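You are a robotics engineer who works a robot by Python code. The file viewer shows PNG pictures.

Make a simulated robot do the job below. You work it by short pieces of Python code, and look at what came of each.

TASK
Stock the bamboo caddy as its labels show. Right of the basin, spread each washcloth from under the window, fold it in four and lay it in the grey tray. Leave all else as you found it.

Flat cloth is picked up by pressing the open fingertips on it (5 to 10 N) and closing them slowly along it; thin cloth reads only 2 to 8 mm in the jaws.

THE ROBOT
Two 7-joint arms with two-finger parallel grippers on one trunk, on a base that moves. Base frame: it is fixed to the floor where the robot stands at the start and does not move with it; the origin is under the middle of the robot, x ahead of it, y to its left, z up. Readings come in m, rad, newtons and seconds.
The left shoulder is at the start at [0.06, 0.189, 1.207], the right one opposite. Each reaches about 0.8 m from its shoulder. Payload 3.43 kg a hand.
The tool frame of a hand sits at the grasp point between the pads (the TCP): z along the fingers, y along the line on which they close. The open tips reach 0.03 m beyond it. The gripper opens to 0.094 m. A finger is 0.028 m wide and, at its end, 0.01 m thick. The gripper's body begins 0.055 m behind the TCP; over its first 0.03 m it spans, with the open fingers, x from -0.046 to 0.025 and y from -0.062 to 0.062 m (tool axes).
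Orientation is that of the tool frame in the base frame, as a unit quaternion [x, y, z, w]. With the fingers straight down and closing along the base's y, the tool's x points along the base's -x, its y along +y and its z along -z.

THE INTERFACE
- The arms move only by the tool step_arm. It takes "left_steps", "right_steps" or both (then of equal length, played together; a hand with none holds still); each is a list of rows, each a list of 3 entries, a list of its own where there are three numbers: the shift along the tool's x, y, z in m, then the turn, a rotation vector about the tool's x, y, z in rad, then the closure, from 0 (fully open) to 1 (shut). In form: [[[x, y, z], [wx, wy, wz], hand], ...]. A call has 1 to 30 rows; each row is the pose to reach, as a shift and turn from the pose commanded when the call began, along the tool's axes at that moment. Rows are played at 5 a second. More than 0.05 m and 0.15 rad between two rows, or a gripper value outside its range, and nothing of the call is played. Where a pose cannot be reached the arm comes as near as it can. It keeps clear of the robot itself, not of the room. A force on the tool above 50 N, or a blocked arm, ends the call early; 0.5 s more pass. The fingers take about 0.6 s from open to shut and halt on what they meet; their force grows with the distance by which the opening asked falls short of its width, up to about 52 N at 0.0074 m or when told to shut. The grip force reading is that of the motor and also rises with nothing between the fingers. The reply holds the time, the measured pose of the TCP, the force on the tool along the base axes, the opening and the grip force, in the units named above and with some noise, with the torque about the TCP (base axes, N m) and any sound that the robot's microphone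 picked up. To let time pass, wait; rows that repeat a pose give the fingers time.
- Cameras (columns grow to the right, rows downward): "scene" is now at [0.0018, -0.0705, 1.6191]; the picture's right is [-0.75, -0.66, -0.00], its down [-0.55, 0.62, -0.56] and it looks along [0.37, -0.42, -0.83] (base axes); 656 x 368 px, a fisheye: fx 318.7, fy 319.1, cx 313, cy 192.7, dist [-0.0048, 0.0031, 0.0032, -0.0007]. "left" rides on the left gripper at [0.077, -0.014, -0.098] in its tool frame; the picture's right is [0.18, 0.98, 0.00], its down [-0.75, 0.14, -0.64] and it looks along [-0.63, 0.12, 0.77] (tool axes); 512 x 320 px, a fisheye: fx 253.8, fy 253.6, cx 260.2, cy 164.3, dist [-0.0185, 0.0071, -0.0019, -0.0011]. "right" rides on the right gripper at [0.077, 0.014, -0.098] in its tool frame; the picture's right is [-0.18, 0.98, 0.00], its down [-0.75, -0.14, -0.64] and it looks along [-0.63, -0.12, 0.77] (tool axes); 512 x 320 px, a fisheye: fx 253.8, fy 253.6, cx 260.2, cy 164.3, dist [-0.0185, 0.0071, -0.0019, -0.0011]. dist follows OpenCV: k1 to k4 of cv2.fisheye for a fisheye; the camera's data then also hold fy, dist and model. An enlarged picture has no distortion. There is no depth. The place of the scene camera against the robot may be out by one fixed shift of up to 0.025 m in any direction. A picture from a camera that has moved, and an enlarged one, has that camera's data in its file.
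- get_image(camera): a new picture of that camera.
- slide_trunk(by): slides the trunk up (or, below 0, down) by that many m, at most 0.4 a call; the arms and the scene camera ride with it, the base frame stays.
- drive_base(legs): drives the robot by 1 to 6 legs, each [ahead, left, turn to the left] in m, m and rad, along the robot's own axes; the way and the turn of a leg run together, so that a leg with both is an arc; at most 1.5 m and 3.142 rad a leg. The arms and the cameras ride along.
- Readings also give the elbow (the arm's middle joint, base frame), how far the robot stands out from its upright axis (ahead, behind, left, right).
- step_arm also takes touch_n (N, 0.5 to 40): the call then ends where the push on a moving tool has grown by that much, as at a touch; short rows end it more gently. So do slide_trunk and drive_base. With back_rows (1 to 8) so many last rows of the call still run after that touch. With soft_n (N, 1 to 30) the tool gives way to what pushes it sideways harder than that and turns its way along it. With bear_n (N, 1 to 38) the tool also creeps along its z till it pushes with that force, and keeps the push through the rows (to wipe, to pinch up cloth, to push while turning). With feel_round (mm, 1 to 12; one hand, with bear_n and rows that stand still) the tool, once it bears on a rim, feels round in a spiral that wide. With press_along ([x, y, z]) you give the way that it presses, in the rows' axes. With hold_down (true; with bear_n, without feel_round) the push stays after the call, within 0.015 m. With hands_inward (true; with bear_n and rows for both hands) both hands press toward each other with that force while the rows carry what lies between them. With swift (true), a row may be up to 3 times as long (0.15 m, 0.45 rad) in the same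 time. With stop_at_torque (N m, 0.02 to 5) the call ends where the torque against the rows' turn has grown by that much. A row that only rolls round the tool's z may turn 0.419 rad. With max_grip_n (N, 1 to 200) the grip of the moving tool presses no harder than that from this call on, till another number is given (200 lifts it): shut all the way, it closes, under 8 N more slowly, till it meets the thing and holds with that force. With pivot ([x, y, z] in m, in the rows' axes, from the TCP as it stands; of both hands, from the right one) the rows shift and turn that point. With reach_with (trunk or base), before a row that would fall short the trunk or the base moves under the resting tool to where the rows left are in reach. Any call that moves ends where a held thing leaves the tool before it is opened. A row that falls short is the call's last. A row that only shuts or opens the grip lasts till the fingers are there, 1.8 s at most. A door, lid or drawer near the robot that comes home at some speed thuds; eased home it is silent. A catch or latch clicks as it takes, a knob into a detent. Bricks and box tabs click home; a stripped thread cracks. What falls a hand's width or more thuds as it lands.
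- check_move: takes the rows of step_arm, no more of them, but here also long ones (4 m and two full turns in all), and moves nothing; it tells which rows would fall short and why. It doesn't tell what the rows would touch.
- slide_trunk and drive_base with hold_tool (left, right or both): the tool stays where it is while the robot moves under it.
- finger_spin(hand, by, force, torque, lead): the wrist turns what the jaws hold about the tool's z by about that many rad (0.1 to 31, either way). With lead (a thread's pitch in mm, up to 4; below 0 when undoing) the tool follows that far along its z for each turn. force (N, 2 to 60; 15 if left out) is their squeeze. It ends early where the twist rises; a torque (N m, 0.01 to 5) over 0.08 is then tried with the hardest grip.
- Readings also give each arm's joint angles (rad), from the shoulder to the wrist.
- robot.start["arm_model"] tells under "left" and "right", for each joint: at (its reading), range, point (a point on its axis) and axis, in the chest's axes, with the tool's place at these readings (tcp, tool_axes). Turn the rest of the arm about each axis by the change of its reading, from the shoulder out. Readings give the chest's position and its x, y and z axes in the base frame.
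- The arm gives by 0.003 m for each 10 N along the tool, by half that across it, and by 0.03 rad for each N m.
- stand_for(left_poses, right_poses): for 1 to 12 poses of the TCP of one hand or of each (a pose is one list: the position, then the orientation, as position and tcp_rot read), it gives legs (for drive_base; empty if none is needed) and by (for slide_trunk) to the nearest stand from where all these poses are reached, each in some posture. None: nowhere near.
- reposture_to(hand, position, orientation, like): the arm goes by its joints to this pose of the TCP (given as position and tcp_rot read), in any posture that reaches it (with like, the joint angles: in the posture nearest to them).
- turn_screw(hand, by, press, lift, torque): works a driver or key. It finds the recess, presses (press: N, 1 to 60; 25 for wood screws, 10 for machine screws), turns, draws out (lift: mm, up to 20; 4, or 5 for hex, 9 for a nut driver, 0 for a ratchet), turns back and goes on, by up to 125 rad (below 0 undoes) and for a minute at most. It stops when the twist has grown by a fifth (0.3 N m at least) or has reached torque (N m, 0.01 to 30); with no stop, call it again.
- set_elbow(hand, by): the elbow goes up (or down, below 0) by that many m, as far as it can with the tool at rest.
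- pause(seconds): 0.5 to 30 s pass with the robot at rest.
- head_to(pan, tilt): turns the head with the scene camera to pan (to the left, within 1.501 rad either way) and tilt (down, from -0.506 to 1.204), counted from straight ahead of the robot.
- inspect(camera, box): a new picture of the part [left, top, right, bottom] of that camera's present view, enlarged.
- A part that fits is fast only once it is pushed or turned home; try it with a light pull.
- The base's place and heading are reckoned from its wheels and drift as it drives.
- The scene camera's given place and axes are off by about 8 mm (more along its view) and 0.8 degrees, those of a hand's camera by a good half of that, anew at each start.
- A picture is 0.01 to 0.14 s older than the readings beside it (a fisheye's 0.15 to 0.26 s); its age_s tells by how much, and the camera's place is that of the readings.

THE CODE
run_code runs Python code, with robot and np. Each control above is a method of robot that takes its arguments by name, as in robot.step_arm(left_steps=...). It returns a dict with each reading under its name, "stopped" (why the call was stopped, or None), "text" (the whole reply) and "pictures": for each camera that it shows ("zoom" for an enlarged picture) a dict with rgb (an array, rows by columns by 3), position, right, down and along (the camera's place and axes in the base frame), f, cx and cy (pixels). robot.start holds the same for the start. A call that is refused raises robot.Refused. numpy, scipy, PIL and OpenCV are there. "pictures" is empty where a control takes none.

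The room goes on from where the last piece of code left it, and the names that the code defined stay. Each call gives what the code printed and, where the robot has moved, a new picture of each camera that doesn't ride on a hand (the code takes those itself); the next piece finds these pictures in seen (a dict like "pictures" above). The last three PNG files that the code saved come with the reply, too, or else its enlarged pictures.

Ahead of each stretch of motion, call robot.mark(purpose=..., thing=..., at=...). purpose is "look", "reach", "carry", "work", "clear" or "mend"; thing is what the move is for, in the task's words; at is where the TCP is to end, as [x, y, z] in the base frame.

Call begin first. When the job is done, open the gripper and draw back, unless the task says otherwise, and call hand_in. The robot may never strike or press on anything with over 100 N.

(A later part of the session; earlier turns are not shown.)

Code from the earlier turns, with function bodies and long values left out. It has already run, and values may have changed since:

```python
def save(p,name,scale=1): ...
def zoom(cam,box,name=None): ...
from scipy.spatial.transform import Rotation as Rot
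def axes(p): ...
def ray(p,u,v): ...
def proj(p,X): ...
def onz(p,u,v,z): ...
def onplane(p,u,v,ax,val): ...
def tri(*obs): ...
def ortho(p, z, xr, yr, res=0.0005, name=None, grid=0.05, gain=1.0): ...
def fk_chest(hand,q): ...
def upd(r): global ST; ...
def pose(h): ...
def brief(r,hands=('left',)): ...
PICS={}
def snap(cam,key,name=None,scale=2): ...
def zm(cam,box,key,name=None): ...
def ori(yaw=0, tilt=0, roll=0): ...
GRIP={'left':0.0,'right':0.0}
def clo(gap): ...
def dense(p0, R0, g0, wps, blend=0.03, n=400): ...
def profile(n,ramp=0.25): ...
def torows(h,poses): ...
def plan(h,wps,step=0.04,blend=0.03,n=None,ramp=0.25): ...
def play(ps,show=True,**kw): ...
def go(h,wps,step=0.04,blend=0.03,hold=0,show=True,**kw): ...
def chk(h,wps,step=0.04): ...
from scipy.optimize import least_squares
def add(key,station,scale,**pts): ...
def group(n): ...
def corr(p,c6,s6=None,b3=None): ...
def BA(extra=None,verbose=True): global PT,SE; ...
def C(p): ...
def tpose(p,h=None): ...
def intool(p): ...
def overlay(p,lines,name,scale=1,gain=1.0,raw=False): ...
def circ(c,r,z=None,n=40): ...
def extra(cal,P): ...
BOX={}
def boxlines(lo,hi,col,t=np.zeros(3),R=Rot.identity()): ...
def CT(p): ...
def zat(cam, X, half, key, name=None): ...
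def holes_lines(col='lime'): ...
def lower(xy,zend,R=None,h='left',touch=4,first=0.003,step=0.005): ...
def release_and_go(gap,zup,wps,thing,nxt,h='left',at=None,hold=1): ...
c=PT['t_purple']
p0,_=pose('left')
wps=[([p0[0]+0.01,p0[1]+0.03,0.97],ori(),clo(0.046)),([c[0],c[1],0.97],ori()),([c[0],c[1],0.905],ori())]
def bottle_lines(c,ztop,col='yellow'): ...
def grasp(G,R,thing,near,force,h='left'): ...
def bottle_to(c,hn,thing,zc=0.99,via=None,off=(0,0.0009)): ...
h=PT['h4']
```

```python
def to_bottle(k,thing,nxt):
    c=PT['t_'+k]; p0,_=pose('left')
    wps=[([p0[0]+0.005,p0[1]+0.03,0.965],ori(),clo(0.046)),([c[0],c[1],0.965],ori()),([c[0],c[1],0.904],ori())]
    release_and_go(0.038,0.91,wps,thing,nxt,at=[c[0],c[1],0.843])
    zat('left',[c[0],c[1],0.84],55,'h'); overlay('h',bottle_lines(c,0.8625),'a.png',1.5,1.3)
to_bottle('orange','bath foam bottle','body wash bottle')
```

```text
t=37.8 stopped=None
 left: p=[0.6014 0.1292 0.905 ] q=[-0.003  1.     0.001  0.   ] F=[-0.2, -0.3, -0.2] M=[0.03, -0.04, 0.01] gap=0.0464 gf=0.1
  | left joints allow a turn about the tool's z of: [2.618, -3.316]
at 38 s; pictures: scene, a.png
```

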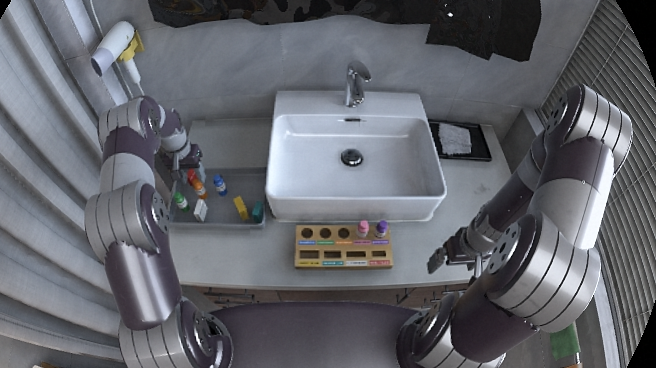

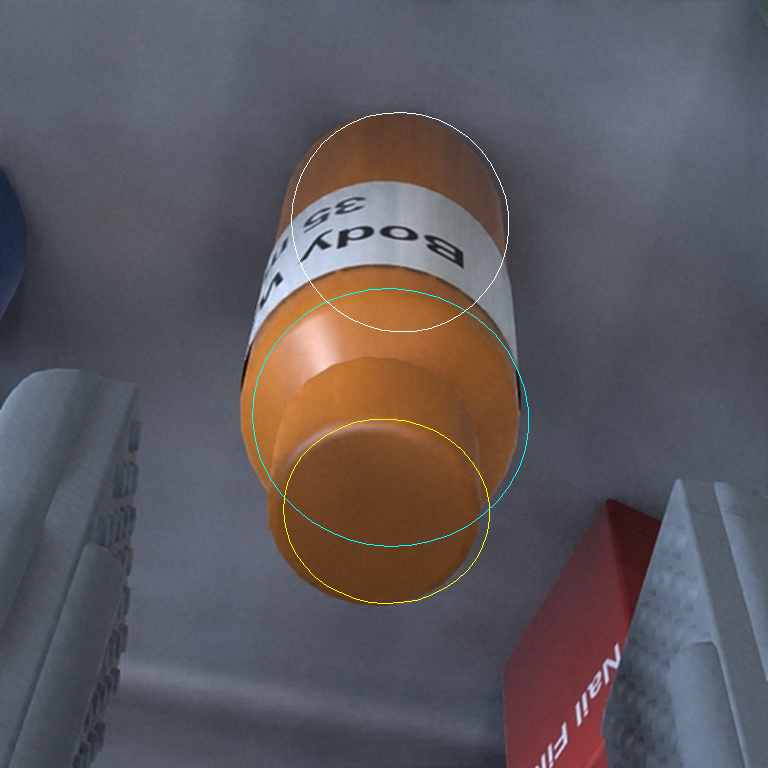

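```python
bottle_to(PT['t_orange']+[0.0003,-0.0012,0],'h2','body wash bottle',zc=0.995,off=(0,0.0003))
```

```text
t=40.4 stopped=None
 left: p=[0.604  0.1279 0.843 ] q=[ 0.002  1.     0.    -0.002] F=[-0.1, -0.4, 0.3] M=[0.06, -0.03, 0.01] gap=0.0293 gf=14.6
  | left joints allow a turn about the tool's z of: [2.618, -3.316]
t=45.3 stopped=None
 left: p=[ 0.4635 -0.2999  0.8758] q=[-0.003  1.     0.     0.004] F=[-0.3, -0.1, -0.2] M=[0.01, -0.05, 0.0] gap=0.0293 gf=14.0
  | left joints allow a turn about the tool's z of: [3.665, -2.269]
at 45 s; pictures: scene, a.png, b.png, c.png
```

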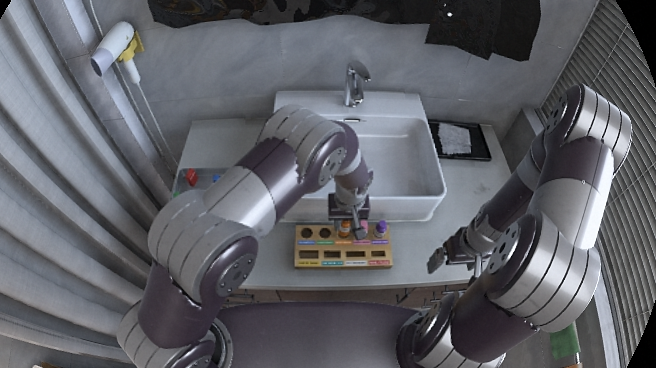

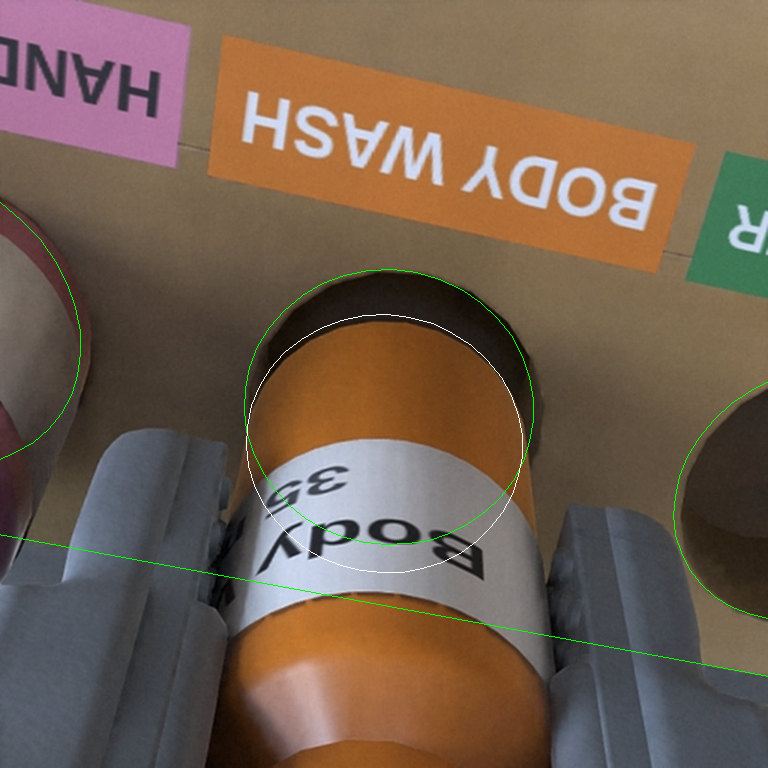

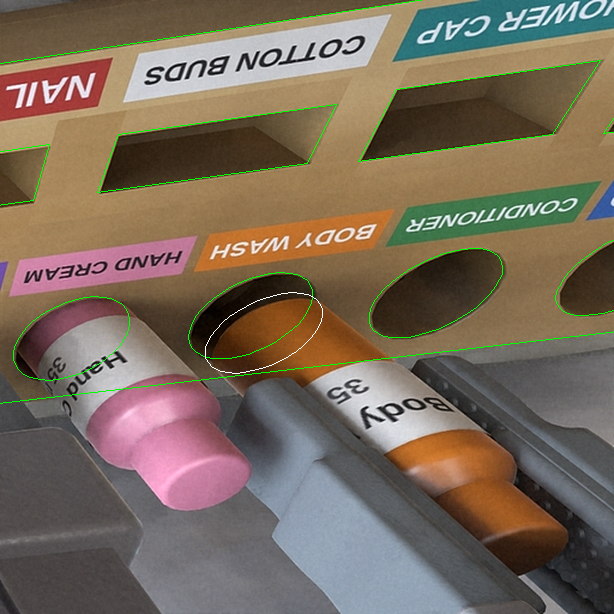

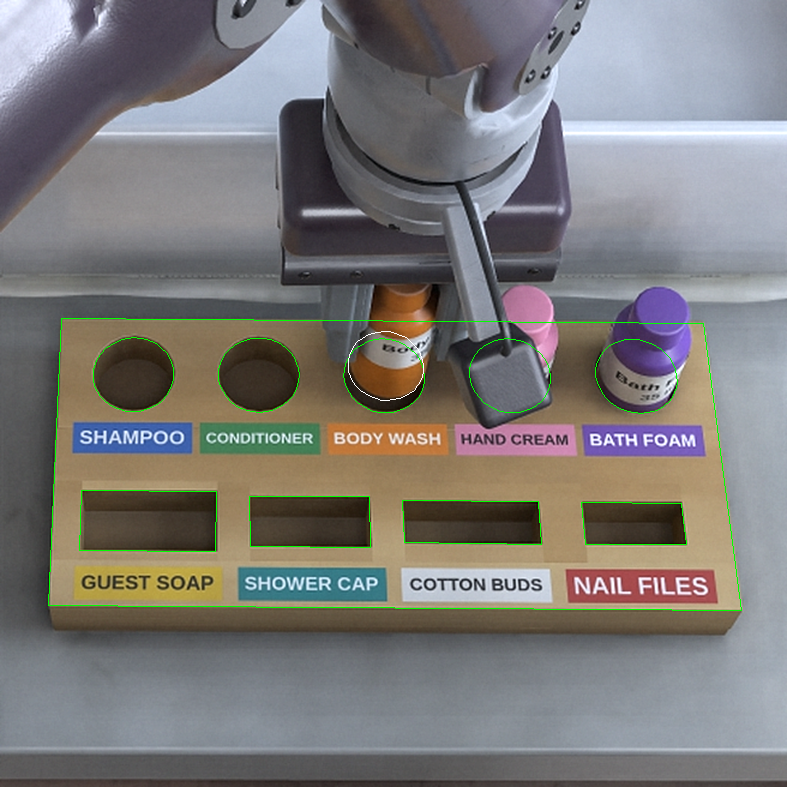

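```python
h=PT['h2']
r=lower([h[0]-0.0006,h[1]+0.0008],0.844,ori(),first=0.002)
if r['left_position'][2]<0.851: to_bottle('green','body wash bottle','conditioner bottle')
```

```text
t=46.7 stopped=stopped in row 4 (left hand): the force on the tool changed by as much as was asked; the commanded pose now lies on the row's line, as far along as the tool got
 left: p=[ 0.4624 -0.2989  0.8666] q=[ 0.002  1.     0.    -0.002] F=[0.0, -0.5, -0.3] M=[0.0, -0.03, 0.0] gap=0.0293 gf=14.6
  | left joints allow a turn about the tool's z of: [3.665, -2.269] | stopped in row 4 (left hand): the force on the tool changed by as much as was asked; the commanded pose now lies on the row's line, as far along as the tool got
at 47 s; pictures: scene
```

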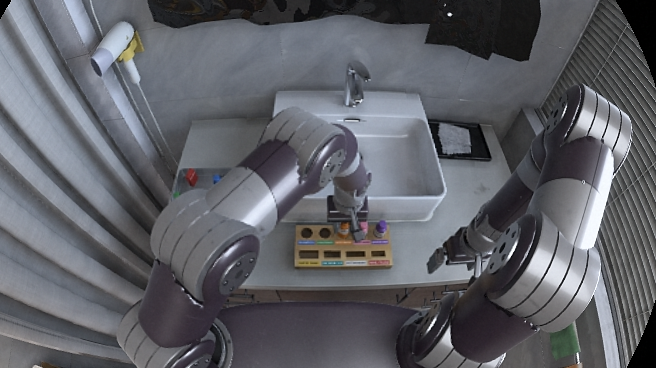

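```python
t,R=pose('left'); b=t+R.apply([0,0,0.0615])
zat('left',h,45,'pl'); zat('right',h,25,'pr'); zat('scene',h,25,'ps')
for k,n in(('pl','a.png'),('pr','b.png'),('ps','c.png')): save(PICS[k],n,1.5)
```

```text
at 47 s; pictures: a.png, b.png, c.png
```

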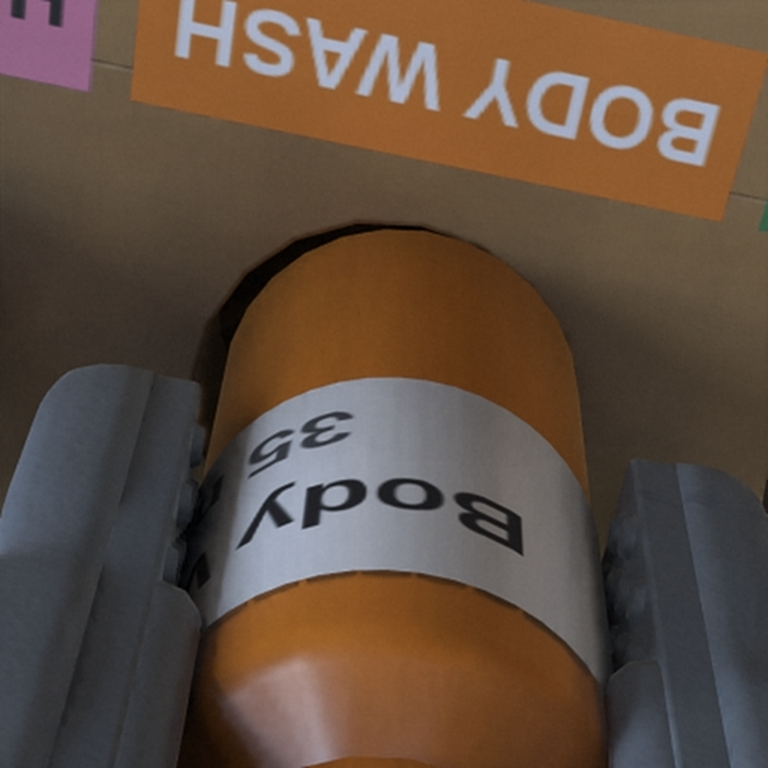

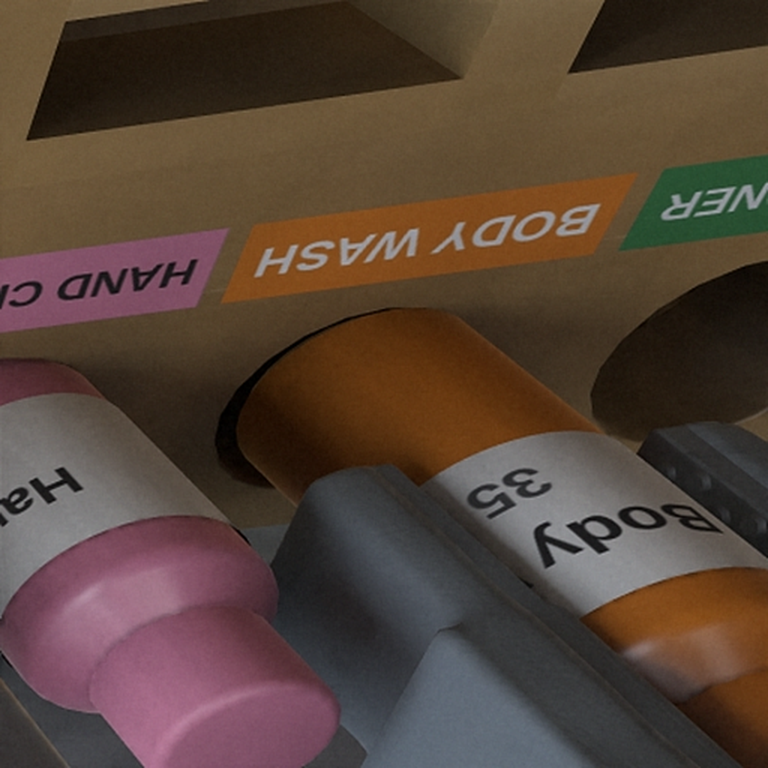

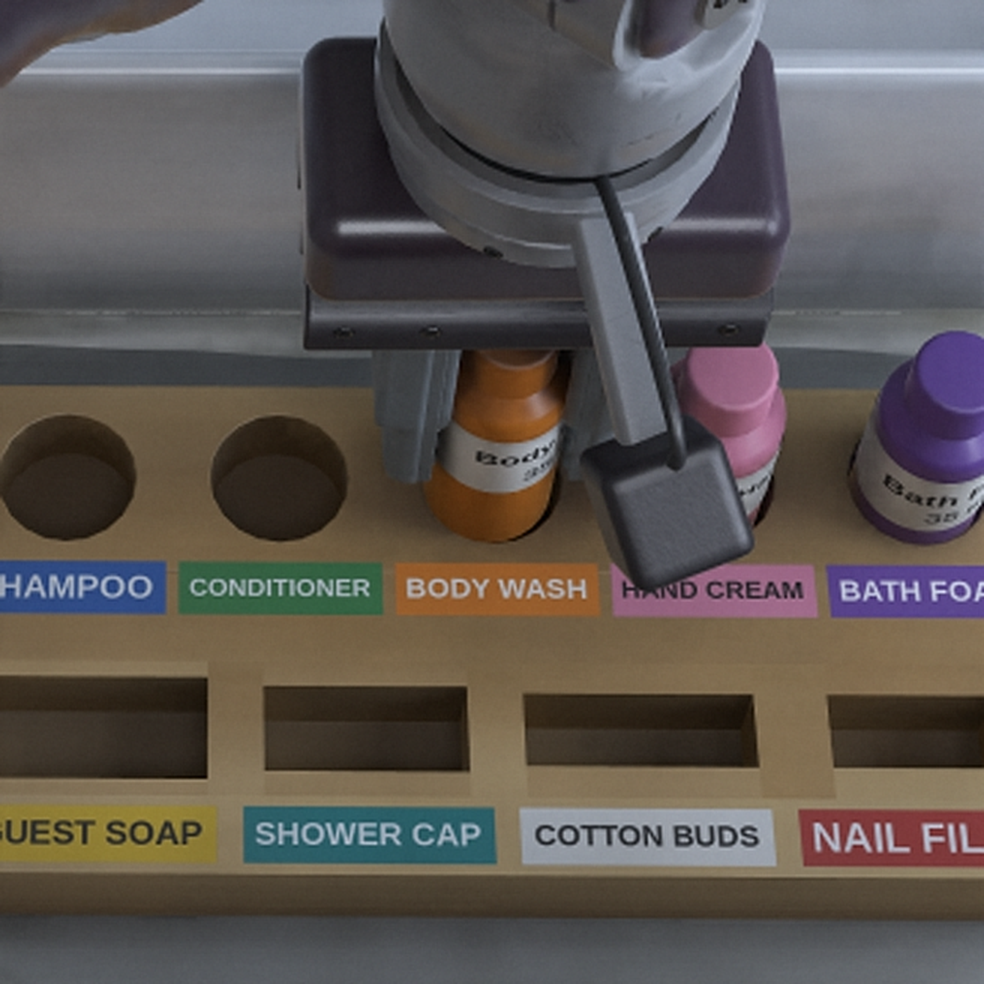

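```python
p0,R0=pose('left')
robot.mark(purpose='carry',thing='body wash bottle',at=[float(p0[0]),float(p0[1]-0.0014),0.847])
r=lower([p0[0]+0.0005,p0[1]-0.0014],0.843,R0,first=-0.001,step=0.004)
if r['left_position'][2]<0.851: to_bottle('green','body wash bottle','conditioner bottle')
```

```text
t=49.0 stopped=stopped in row 8 (left hand): the force on the tool changed by as much as was asked; the commanded pose now lies on the row's line, as far along as the tool got
 left: p=[ 0.463  -0.2999  0.8464] q=[ 0.002  1.     0.001 -0.002] F=[0.5, -0.3, -0.3] M=[0.03, 0.01, 0.0] gap=0.0293 gf=14.3
  | left joints allow a turn about the tool's z of: [3.665, -2.269] | stopped in row 8 (left hand): the force on the tool changed by as much as was asked; the commanded pose now lies on the row's line, as far along as the tool got
t=55.0 stopped=None
 left: p=[0.5579 0.1811 0.9028] q=[ 0.     1.     0.    -0.001] F=[0.1, -0.4, -0.5] M=[0.05, 0.0, 0.0] gap=0.0464 gf=0.1
  | left joints allow a turn about the tool's z of: [2.443, -3.316]
at 55 s; pictures: scene, a.png
```

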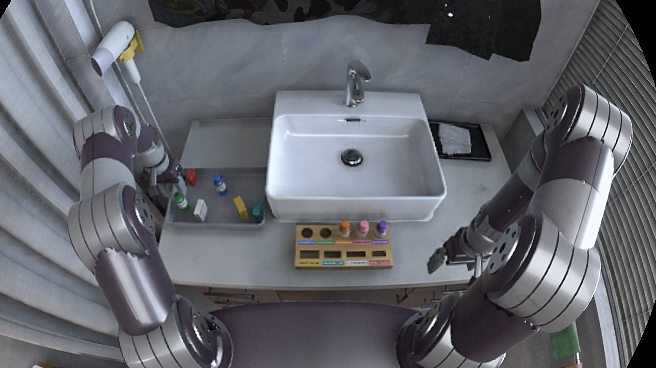

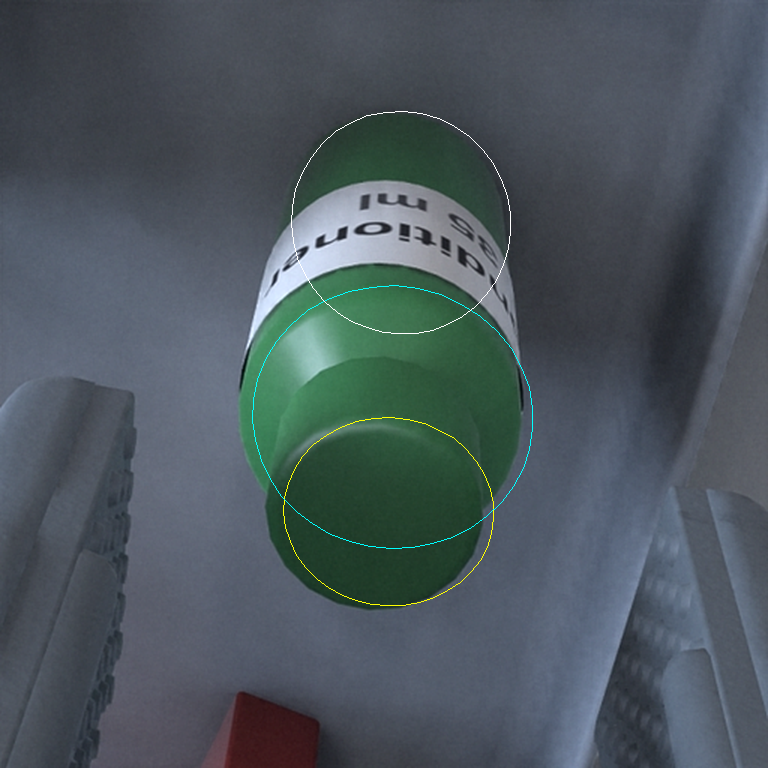

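```python
bottle_to(PT['t_green']+[0.0006,-0.0014,0],'h1','conditioner bottle',zc=0.96,via=[0.455,-0.09,0.96],off=(0,0.0))
```

```text
t=57.7 stopped=None
 left: p=[0.5589 0.1799 0.8429] q=[ 0.     1.    -0.002 -0.001] F=[0.4, 0.0, 0.1] M=[-0.03, 0.02, 0.0] gap=0.0293 gf=14.8
  | left joints allow a turn about the tool's z of: [2.443, -3.316]
t=62.0 stopped=None
 left: p=[ 0.4633 -0.2503  0.8747] q=[0.    1.    0.001 0.003] F=[0.2, 0.0, -0.3] M=[0.0, 0.01, -0.01] gap=0.0293 gf=14.5
  | left joints allow a turn about the tool's z of: [3.491, -2.443]
at 62 s; pictures: scene, a.png, b.png, c.png
```

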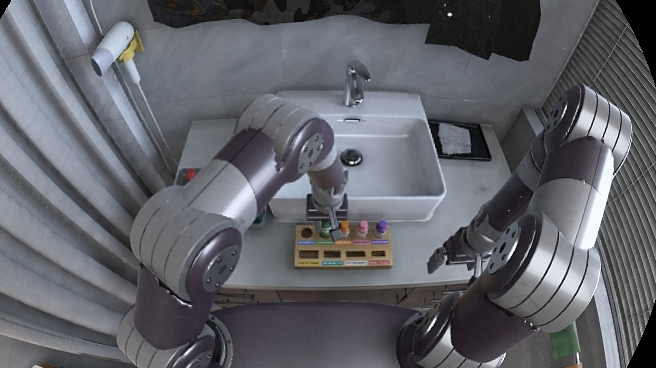

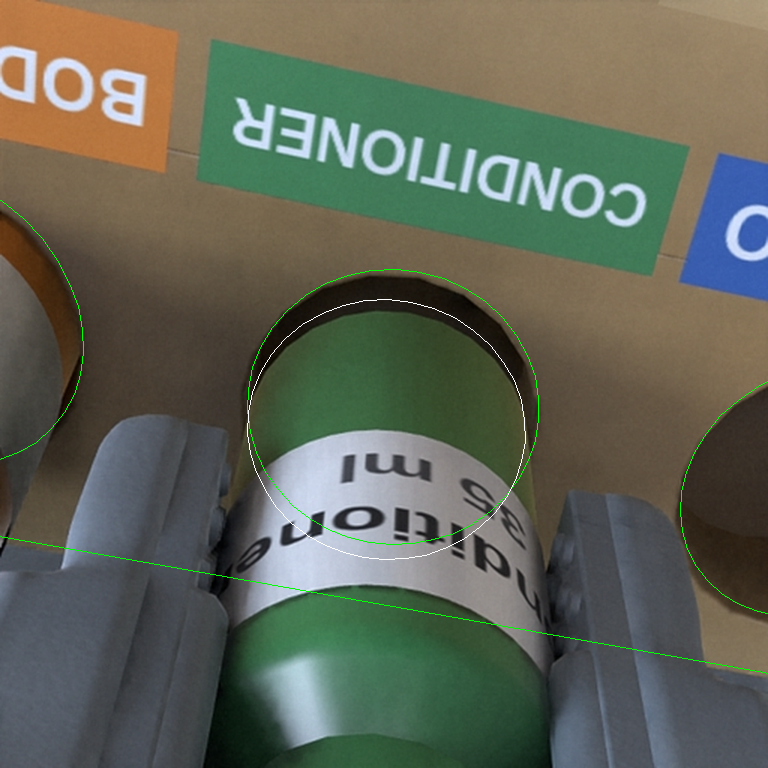

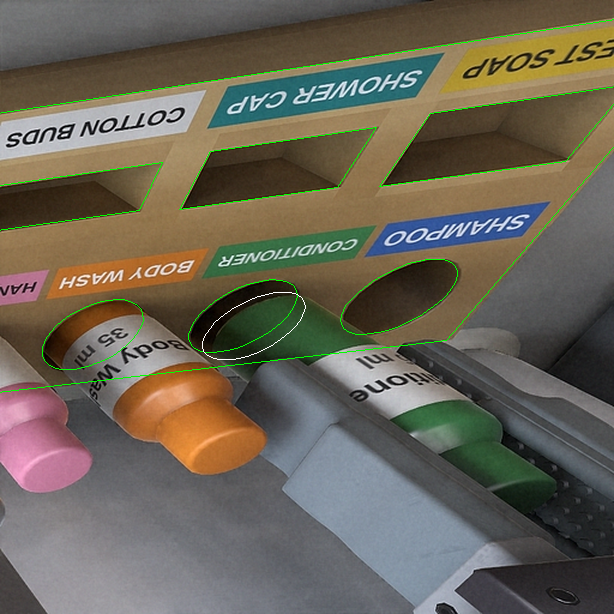

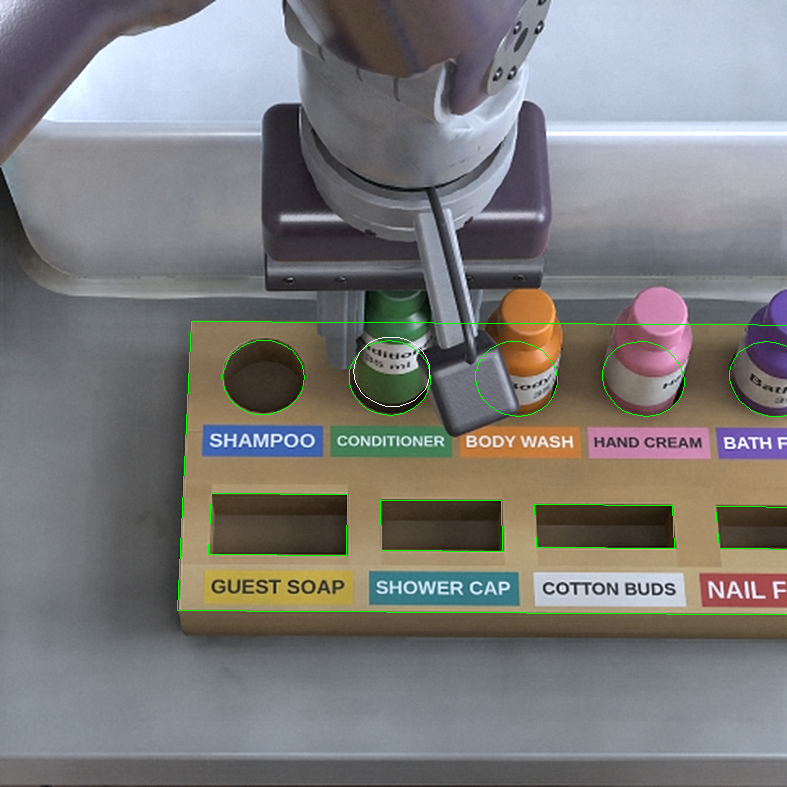

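```python
p0,R0=pose('left'); print(PT['h1'])
r=lower([p0[0]+0.0002,p0[1]+0.0004],0.843,R0,first=0.002)
if r['left_position'][2]<0.851: to_bottle('blue','conditioner bottle','shampoo bottle')
```

```text
[ 0.4636 -0.2495  0.8075]
t=64.2 stopped=stopped in row 7 (left hand): the force on the tool changed by as much as was asked; the commanded pose now lies on the row's line, as far along as the tool got
 left: p=[ 0.4637 -0.2497  0.8466] q=[0.    1.    0.001 0.003] F=[0.2, 0.0, -0.4] M=[0.01, -0.01, 0.01] gap=0.0293 gf=14.7
  | left joints allow a turn about the tool's z of: [3.491, -2.443] | stopped in row 7 (left hand): the force on the tool changed by as much as was asked; the commanded pose now lies on the row's line, as far along as the tool got
t=68.6 stopped=None
 left: p=[0.6167 0.0653 0.9031] q=[ 0.     1.    -0.003 -0.003] F=[0.2, -0.1, 0.3] M=[0.02, 0.02, 0.0] gap=0.0441 gf=0.2
  | left joints allow a turn about the tool's z of: [2.793, -3.142]
at 69 s; pictures: scene, a.png
```

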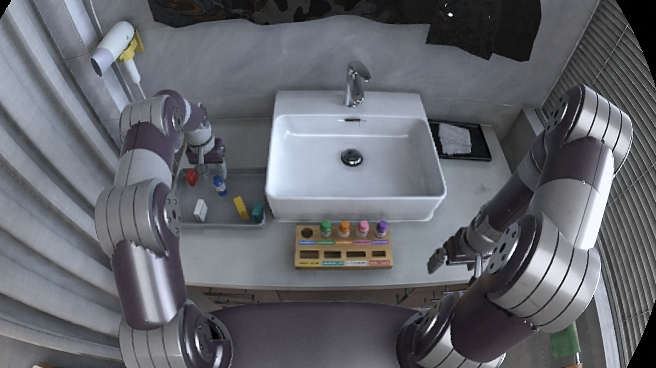

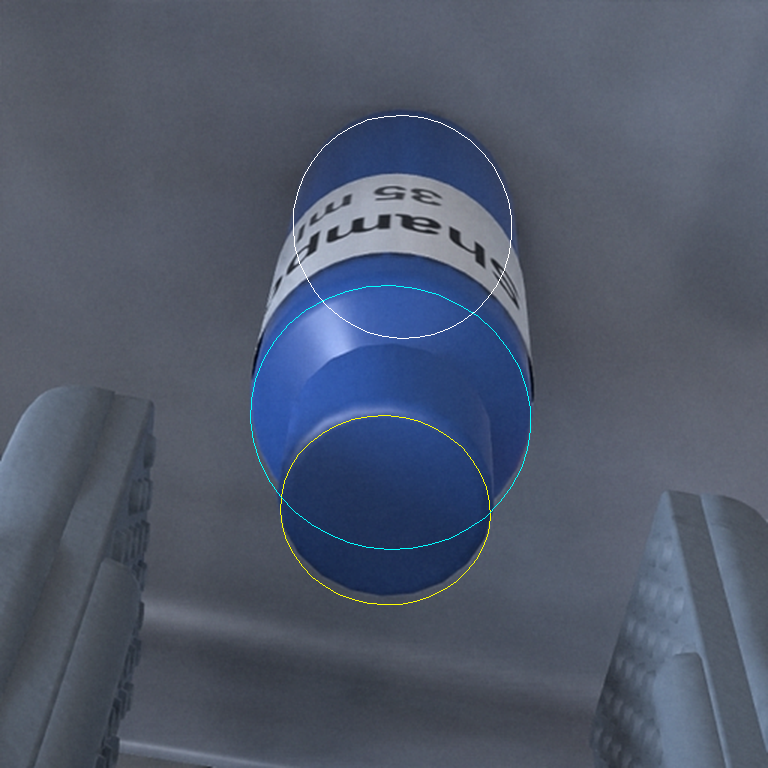

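```python
bottle_to(PT['t_blue']+[-0.001,0,0],'h0','shampoo bottle',zc=0.99,off=(0,0.0))
```

```text
t=71.1 stopped=None
 left: p=[0.6149 0.065  0.8429] q=[0.    1.    0.003 0.002] F=[0.0, 0.1, 0.1] M=[-0.02, 0.0, 0.0] gap=0.0293 gf=13.6
  | left joints allow a turn about the tool's z of: [2.793, -3.142]
t=74.6 stopped=None
 left: p=[ 0.4643 -0.2001  0.8764] q=[ 0.     1.    -0.002 -0.001] F=[-0.1, 0.0, -0.6] M=[0.0, -0.02, 0.0] gap=0.0293 gf=13.9
  | left joints allow a turn about the tool's z of: [3.316, -2.443]
at 75 s; pictures: scene, a.png, b.png, c.png
```

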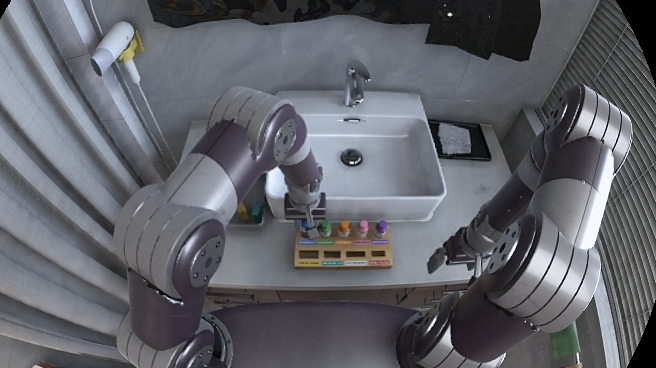

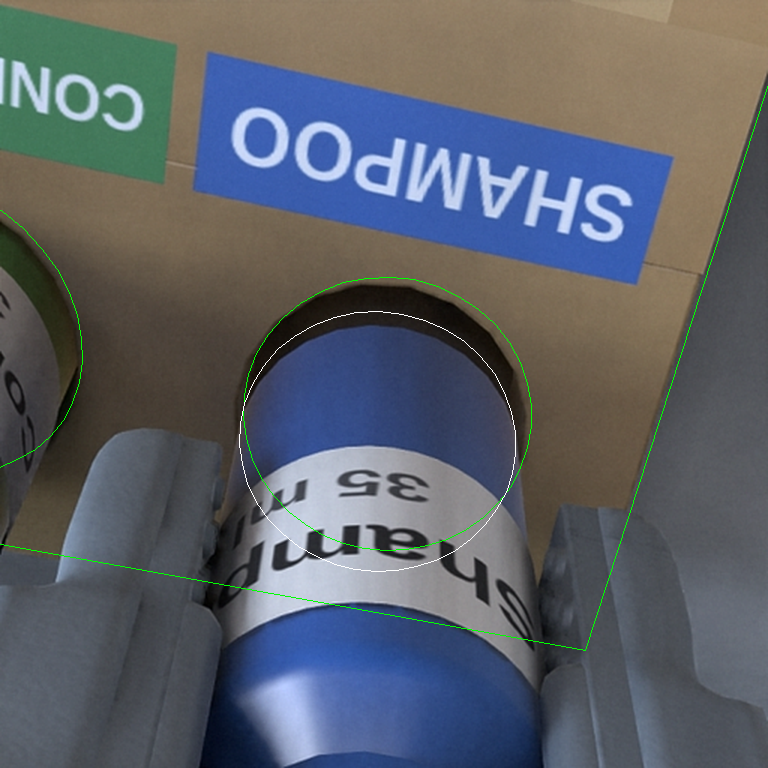

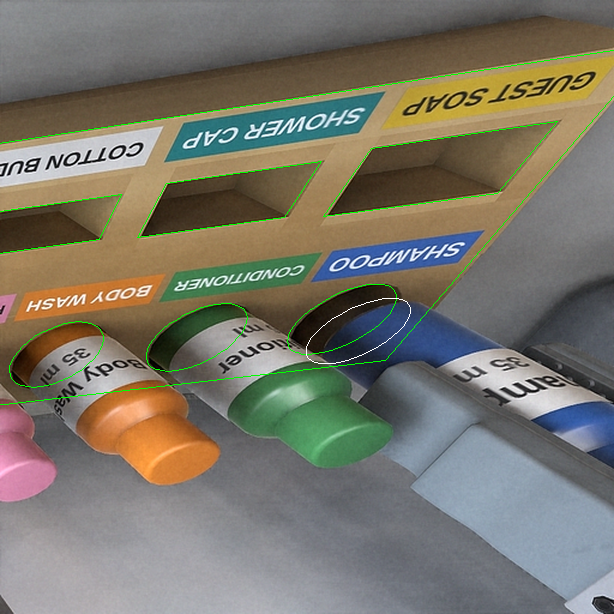

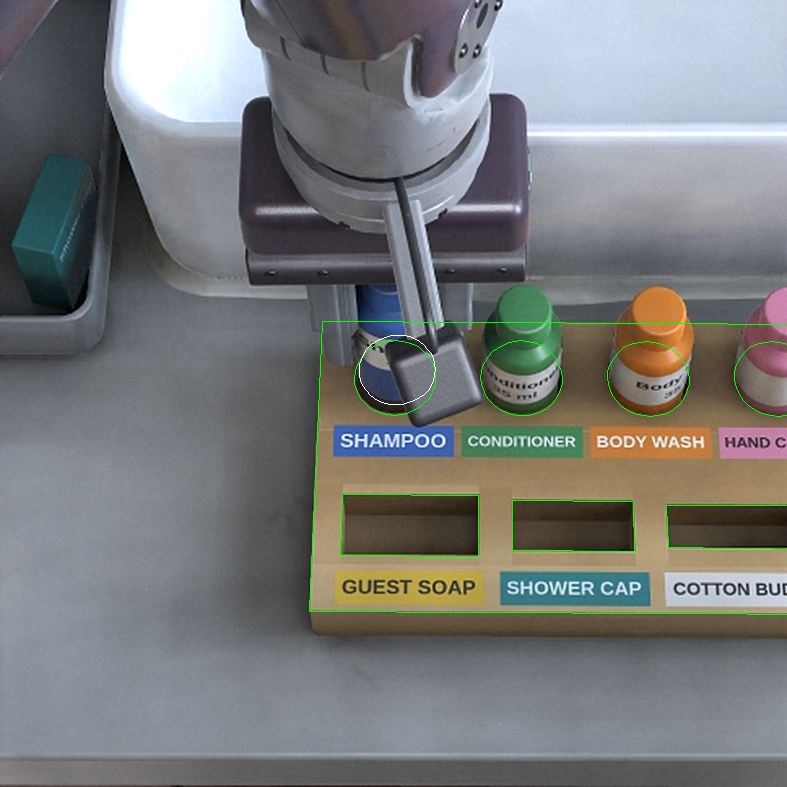

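```python
p0,R0=pose('left')
r=lower([p0[0]-0.0002,p0[1]+0.0002],0.843,R0,first=0.002)
for k,n in (('y','soap'),('e','cap'),('w','buds'),('r','nail')):
    c=[PT[k+'_'+s] for s in('FL','FR','BR','BL')]; ctr=np.mean(c,0); d=(c[2]+c[3]-c[0]-c[1])/2; w=(c[0]+c[3]-c[1]-c[2])/2
    s=[PT[n+'_'+s] for s in('FL','FR','BR','BL')]; sd=(s[0]+s[3]-s[1]-s[2])/2; sw=(s[2]+s[3]-s[0]-s[1])/2
    BOX[n]=dict(c=ctr,yaw=np.degrees(np.arctan2(d[1],d[0])),L=np.linalg.norm(d),W=np.linalg.norm(w),slot=np.mean(s,0),sL=np.linalg.norm(sd),sW=np.linalg.norm(sw),syaw=-90.87)
    print(n,{a:np.round(b,4) for a,b in BOX[n].items()})
def box_grasp(n,tilt,depth=0.017,along=0.0):
    B=BOX[n]; R=ori(B['yaw'],tilt); a=np.radians(tilt)
    # the middle of the finger tips goes depth under the top, over the box's middle
    tip=B['c']+Rot.from_euler('z',B['yaw'],degrees=True).apply([along,0,0])-[0,0,depth-0.014*np.sin(a)*0.6]
    return tip-R.apply([0,0,0.03]),R
for tilt in(0,10,15):
    G,R=box_grasp('nail',tilt,along=0.002); print(G); chk('left',[([0.47,-0.17,0.96],ori()),(G+[0,0,0.11],R),(G,R)])
```

```text
t=77.0 stopped=stopped in row 8 (left hand): the force on the tool changed by as much as was asked; the commanded pose now lies on the row's line, as far along as the tool got
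 left: p=[ 0.4639 -0.2002  0.8463] q=[ 0.     1.    -0.002 -0.001] F=[0.6, 0.0, -1.2] M=[0.0, -0.06, -0.01] gap=0.0293 gf=13.9
  | left joints allow a turn about the tool's z of: [3.316, -2.443] | stopped in row 8 (left hand): the force on the tool changed by as much as was asked; the commanded pose now lies on the row's line, as far along as the tool got
soap {'c': array([ 0.5434, -0.0079,  0.8323]), 'yaw': np.float64(28.3538), 'L': np.float64(0.0492), 'W': np.float64(0.0212), 'slot': array([ 0.4026, -0.2054,  0.8075]), 'sL': np.float64(0.0523), 'sW': np.float64(0.0245), 'syaw': np.float64(-90.87)}
cap {'c': array([ 0.5305, -0.061 ,  0.8323]), 'yaw': np.float64(-14.6374), 'L': np.float64(0.0435), 'W': np.float64(0.0173), 'slot': array([ 0.4018, -0.2677,  0.8075]), 'sL': np.float64(0.0462), 'sW': np.float64(0.0203), 'syaw': np.float64(-90.87)}
buds {'c': array([0.5362, 0.1179, 0.8312]), 'yaw': np.float64(-6.6002), 'L': np.float64(0.0496), 'W': np.float64(0.0143), 'slot': array([ 0.4009, -0.3299,  0.8075]), 'sL': np.float64(0.0524), 'sW': np.float64(0.0172), 'syaw': np.float64(-90.87)}
nail {'c': array([0.6602, 0.1725, 0.8281]), 'yaw': np.float64(-14.982), 'L': np.float64(0.0363), 'W': np.float64(0.015), 'slot': array([ 0.3999, -0.392 ,  0.8075]), 'sL': np.float64(0.0385), 'sW': np.float64(0.0169), 'syaw': np.float64(-90.87)}
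[0.6622 0.172  0.8411]
16 rows: left hand would fall short: row 12, 13, 14, 15, 16 (row 12: joint 6 at its end (1 is at the shoulder); short by 0.013 m and 0.0 rad; no clear posture reaches the last pose from here; it does with the base 0.1 m ahead and 0.0 to the left; it does with the tool turned by [0.14, -0.227, 0.0] rad about the base axes; with reach_with the robot looks for a place from which the rows are in reach)
[0.6571 0.1733 0.8421]
16 rows: every row is in reach
[0.6547 0.174  0.8423]
16 rows: every row is in reach
at 77 s; pictures: scene
```

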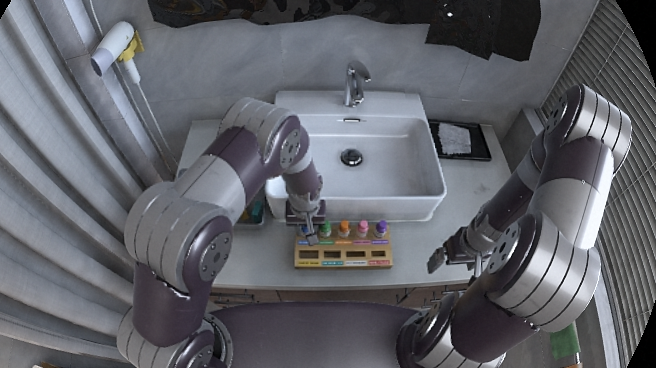

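```python
def box_lines(c,yaw,L,W,Hh,col='yellow'):
    return boxlines([-L/2,-W/2,-Hh],[L/2,W/2,0],col,np.array(c),Rot.from_euler('z',yaw,degrees=True))
def show_box(n):
    B=BOX[n]; zat('left',B['c']-[0,0,0.015],55,'h')
    overlay('h',box_lines(B['c'],B['yaw'],B['L'],B['W'],B['c'][2]-0.7815),'a.png',1.5,1.4)
G,R=box_grasp('nail',12,along=0.002); p0,_=pose('left')
wps=[([p0[0]+0.005,p0[1]+0.03,0.96],ori(),clo(0.036)),([G[0]-0.005,G[1],0.95],R),(G+[0,0,0.034],R)]
release_and_go(0.038,0.91,wps,'shampoo bottle','nail files box',at=G)
show_box('nail')
```

```text
t=82.7 stopped=None
 left: p=[0.6563 0.1731 0.8763] q=[ 0.127  0.986 -0.013  0.104] F=[0.0, -0.1, 0.1] M=[0.0, 0.0, 0.0] gap=0.0351 gf=0.0
  | left joints allow a turn about the tool's z of: [2.094, -3.84]
at 83 s; pictures: scene, a.png
```

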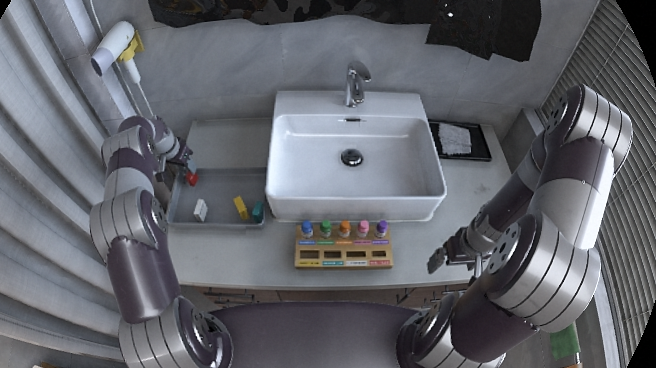

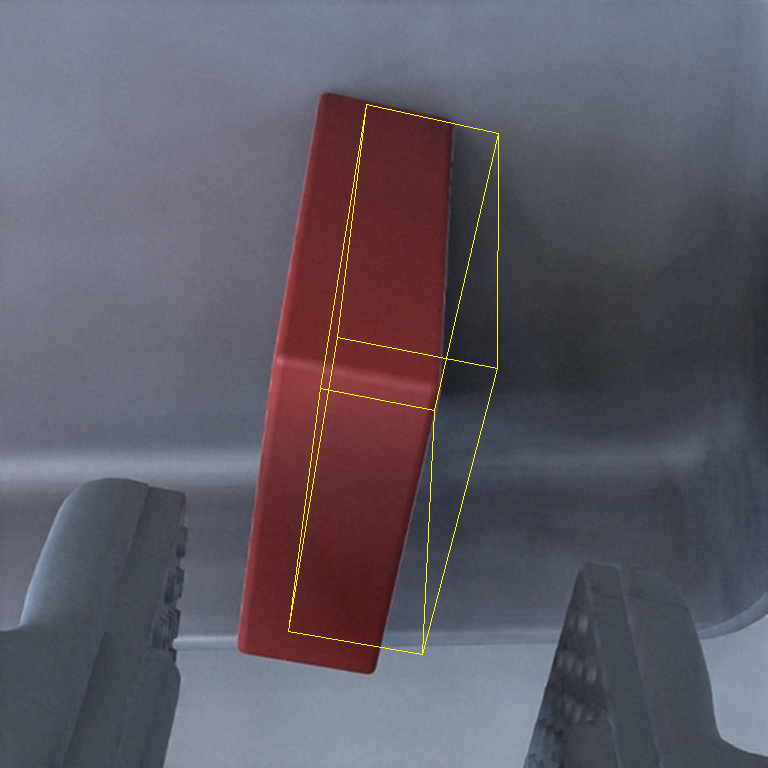

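```python
def box_corner(x,name):
    cx,cy,yaw,zb,L,W,Hh=x
    loc=np.array([-L/2 if name[0]=='F' else L/2, W/2 if name[1]=='L' else -W/2, 0 if name.endswith('b') else Hh])
    return np.array([cx,cy,zb])+Rot.from_euler('z',yaw,degrees=True).apply(loc)
def fit_box(n,key,scale,Hh=0.05,**pts):
    B=BOX[n]; q=C(key); x0=np.array([B['c'][0],B['c'][1],B['yaw'],0.7815,B['L'],B['W'],B.get('H',Hh)])
    def res(x):
        e=[proj(q,box_corner(x,k))-(np.array(v)+0.5)/scale+0.5 for k,v in pts.items()]
        return np.r_[np.concatenate(e)/1.5,(x[3]-0.7815)/0.001,(x[4]-x0[4])/0.001,(x[5]-x0[5])/0.001,(x[6]-x0[6])/0.004]
    s=least_squares(res,x0,x_scale=[.001,.001,1,.001,.001,.001,.001]); x=s.x; print(x,s.fun.round(1))
    B.update(c=np.array([x[0],x[1],x[3]+x[6]]),yaw=x[2],L=x[4],W=x[5],H=x[6])
fit_box('nail','h',1.5,FRb=(322,92),FLb=(454,120),FR=(275,354),FL=(442,385),BR=(237,651),BL=(378,677))
show_box('nail')
```

```text
[  0.6586   0.1676 -14.7763   0.7815   0.0363   0.0152   0.0516] [-1.  -0.3  0.2  0.1  0.4 -0.1  0.3  0.3  0.5  0.7 -0.5 -0.8  0.   0.   0.1  0.4]
at 83 s; pictures: a.png
```

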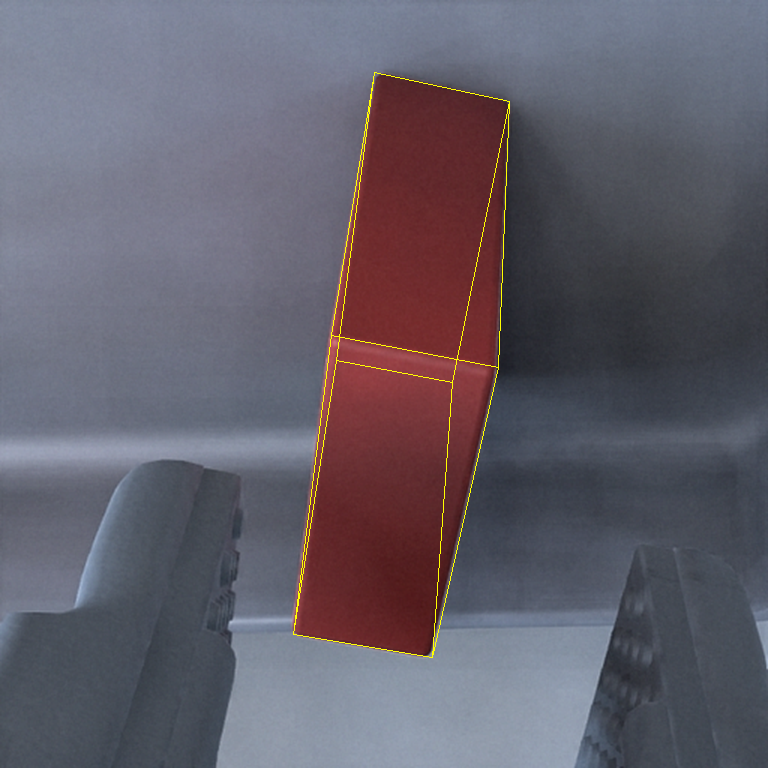

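```python
HELD={}
def held_lines(n,col='white'):
    t,R=pose('left'); B=BOX[n]; pb,Rb=HELD[n]
    return boxlines([-B['L']/2,-B['W']/2,0],[B['L']/2,B['W']/2,B['H']],col,t+R.apply(pb),R*Rb)
def look_slot(n):
    s=BOX[n]['slot']
    zat('left',s+[0,0,0.01],55,'pl'); zat('right',s,36,'pr'); zat('scene',s,55,'ps')
    for k,nm in(('pl','a.png'),('pr','b.png'),('ps','c.png')): overlay(k,holes_lines()+held_lines(n),nm,1.5 if k!='ps' else 1.2,1.3)
def box_to(n,tilt,thing,along=0.0,depth=0.017,zc=0.995,via=None):
    B=BOX[n]; G,R=box_grasp(n,tilt,depth,along); p0,_=pose('left')
    robot.mark(purpose='reach',thing=thing,at=[float(x) for x in G])
    ps=plan('left',[([G[0],G[1],G[2]+0.022],R),(G,R)],step=0.012,blend=0.006); ps+=[(G,R,clo(B['W']+0.008)),(G,R,1.0)]
    r=play({'left':ps},max_grip_n=7)
    assert B['W']-0.004<r['left_finger_gap']<B['W']+0.003
    t,Rt=pose('left'); pb=Rt.inv().apply(np.array([B['c'][0],B['c'][1],B['c'][2]-B['H']])-t); pb[1]=0
    Rb=R.inv()*Rot.from_euler('z',B['yaw'],degrees=True); HELD[n]=(pb,Rb)
    R2=ori(B['syaw'],tilt); T=B['slot']+[0,0,0.006]-R2.apply(pb)
    wps=[([t[0],t[1],zc],R)]+([(via,ori((B['yaw']+B['syaw'])/2,tilt))] if via else [])+[([T[0],T[1],zc-0.03],R2),(T,R2)]
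    robot.mark(purpose='carry',thing=thing,at=[float(T[0]),float(T[1]),float(T[2]-0.028)])
    go('left',wps,hold=2,blend=0.04)
    look_slot(n)
box_to('nail',12,'nail files box',along=0.002,zc=1.005)
```

```text
t=85.4 stopped=None
 left: p=[0.6537 0.1691 0.8471] q=[ 0.132  0.985 -0.014  0.105] F=[0.0, 0.2, -0.1] M=[-0.01, -0.03, -0.01] gap=0.0144 gf=6.8
  | left joints allow a turn about the tool's z of: [2.094, -3.84]
t=91.2 stopped=None
 left: p=[ 0.4016 -0.388   0.8794] q=[ 0.708  0.699 -0.074  0.071] F=[-0.3, 0.0, 0.0] M=[-0.02, -0.05, 0.01] gap=0.0144 gf=6.4
  | left joints allow a turn about the tool's z of: [1.92, -4.363]
at 91 s; pictures: scene, a.png, b.png, c.png
```

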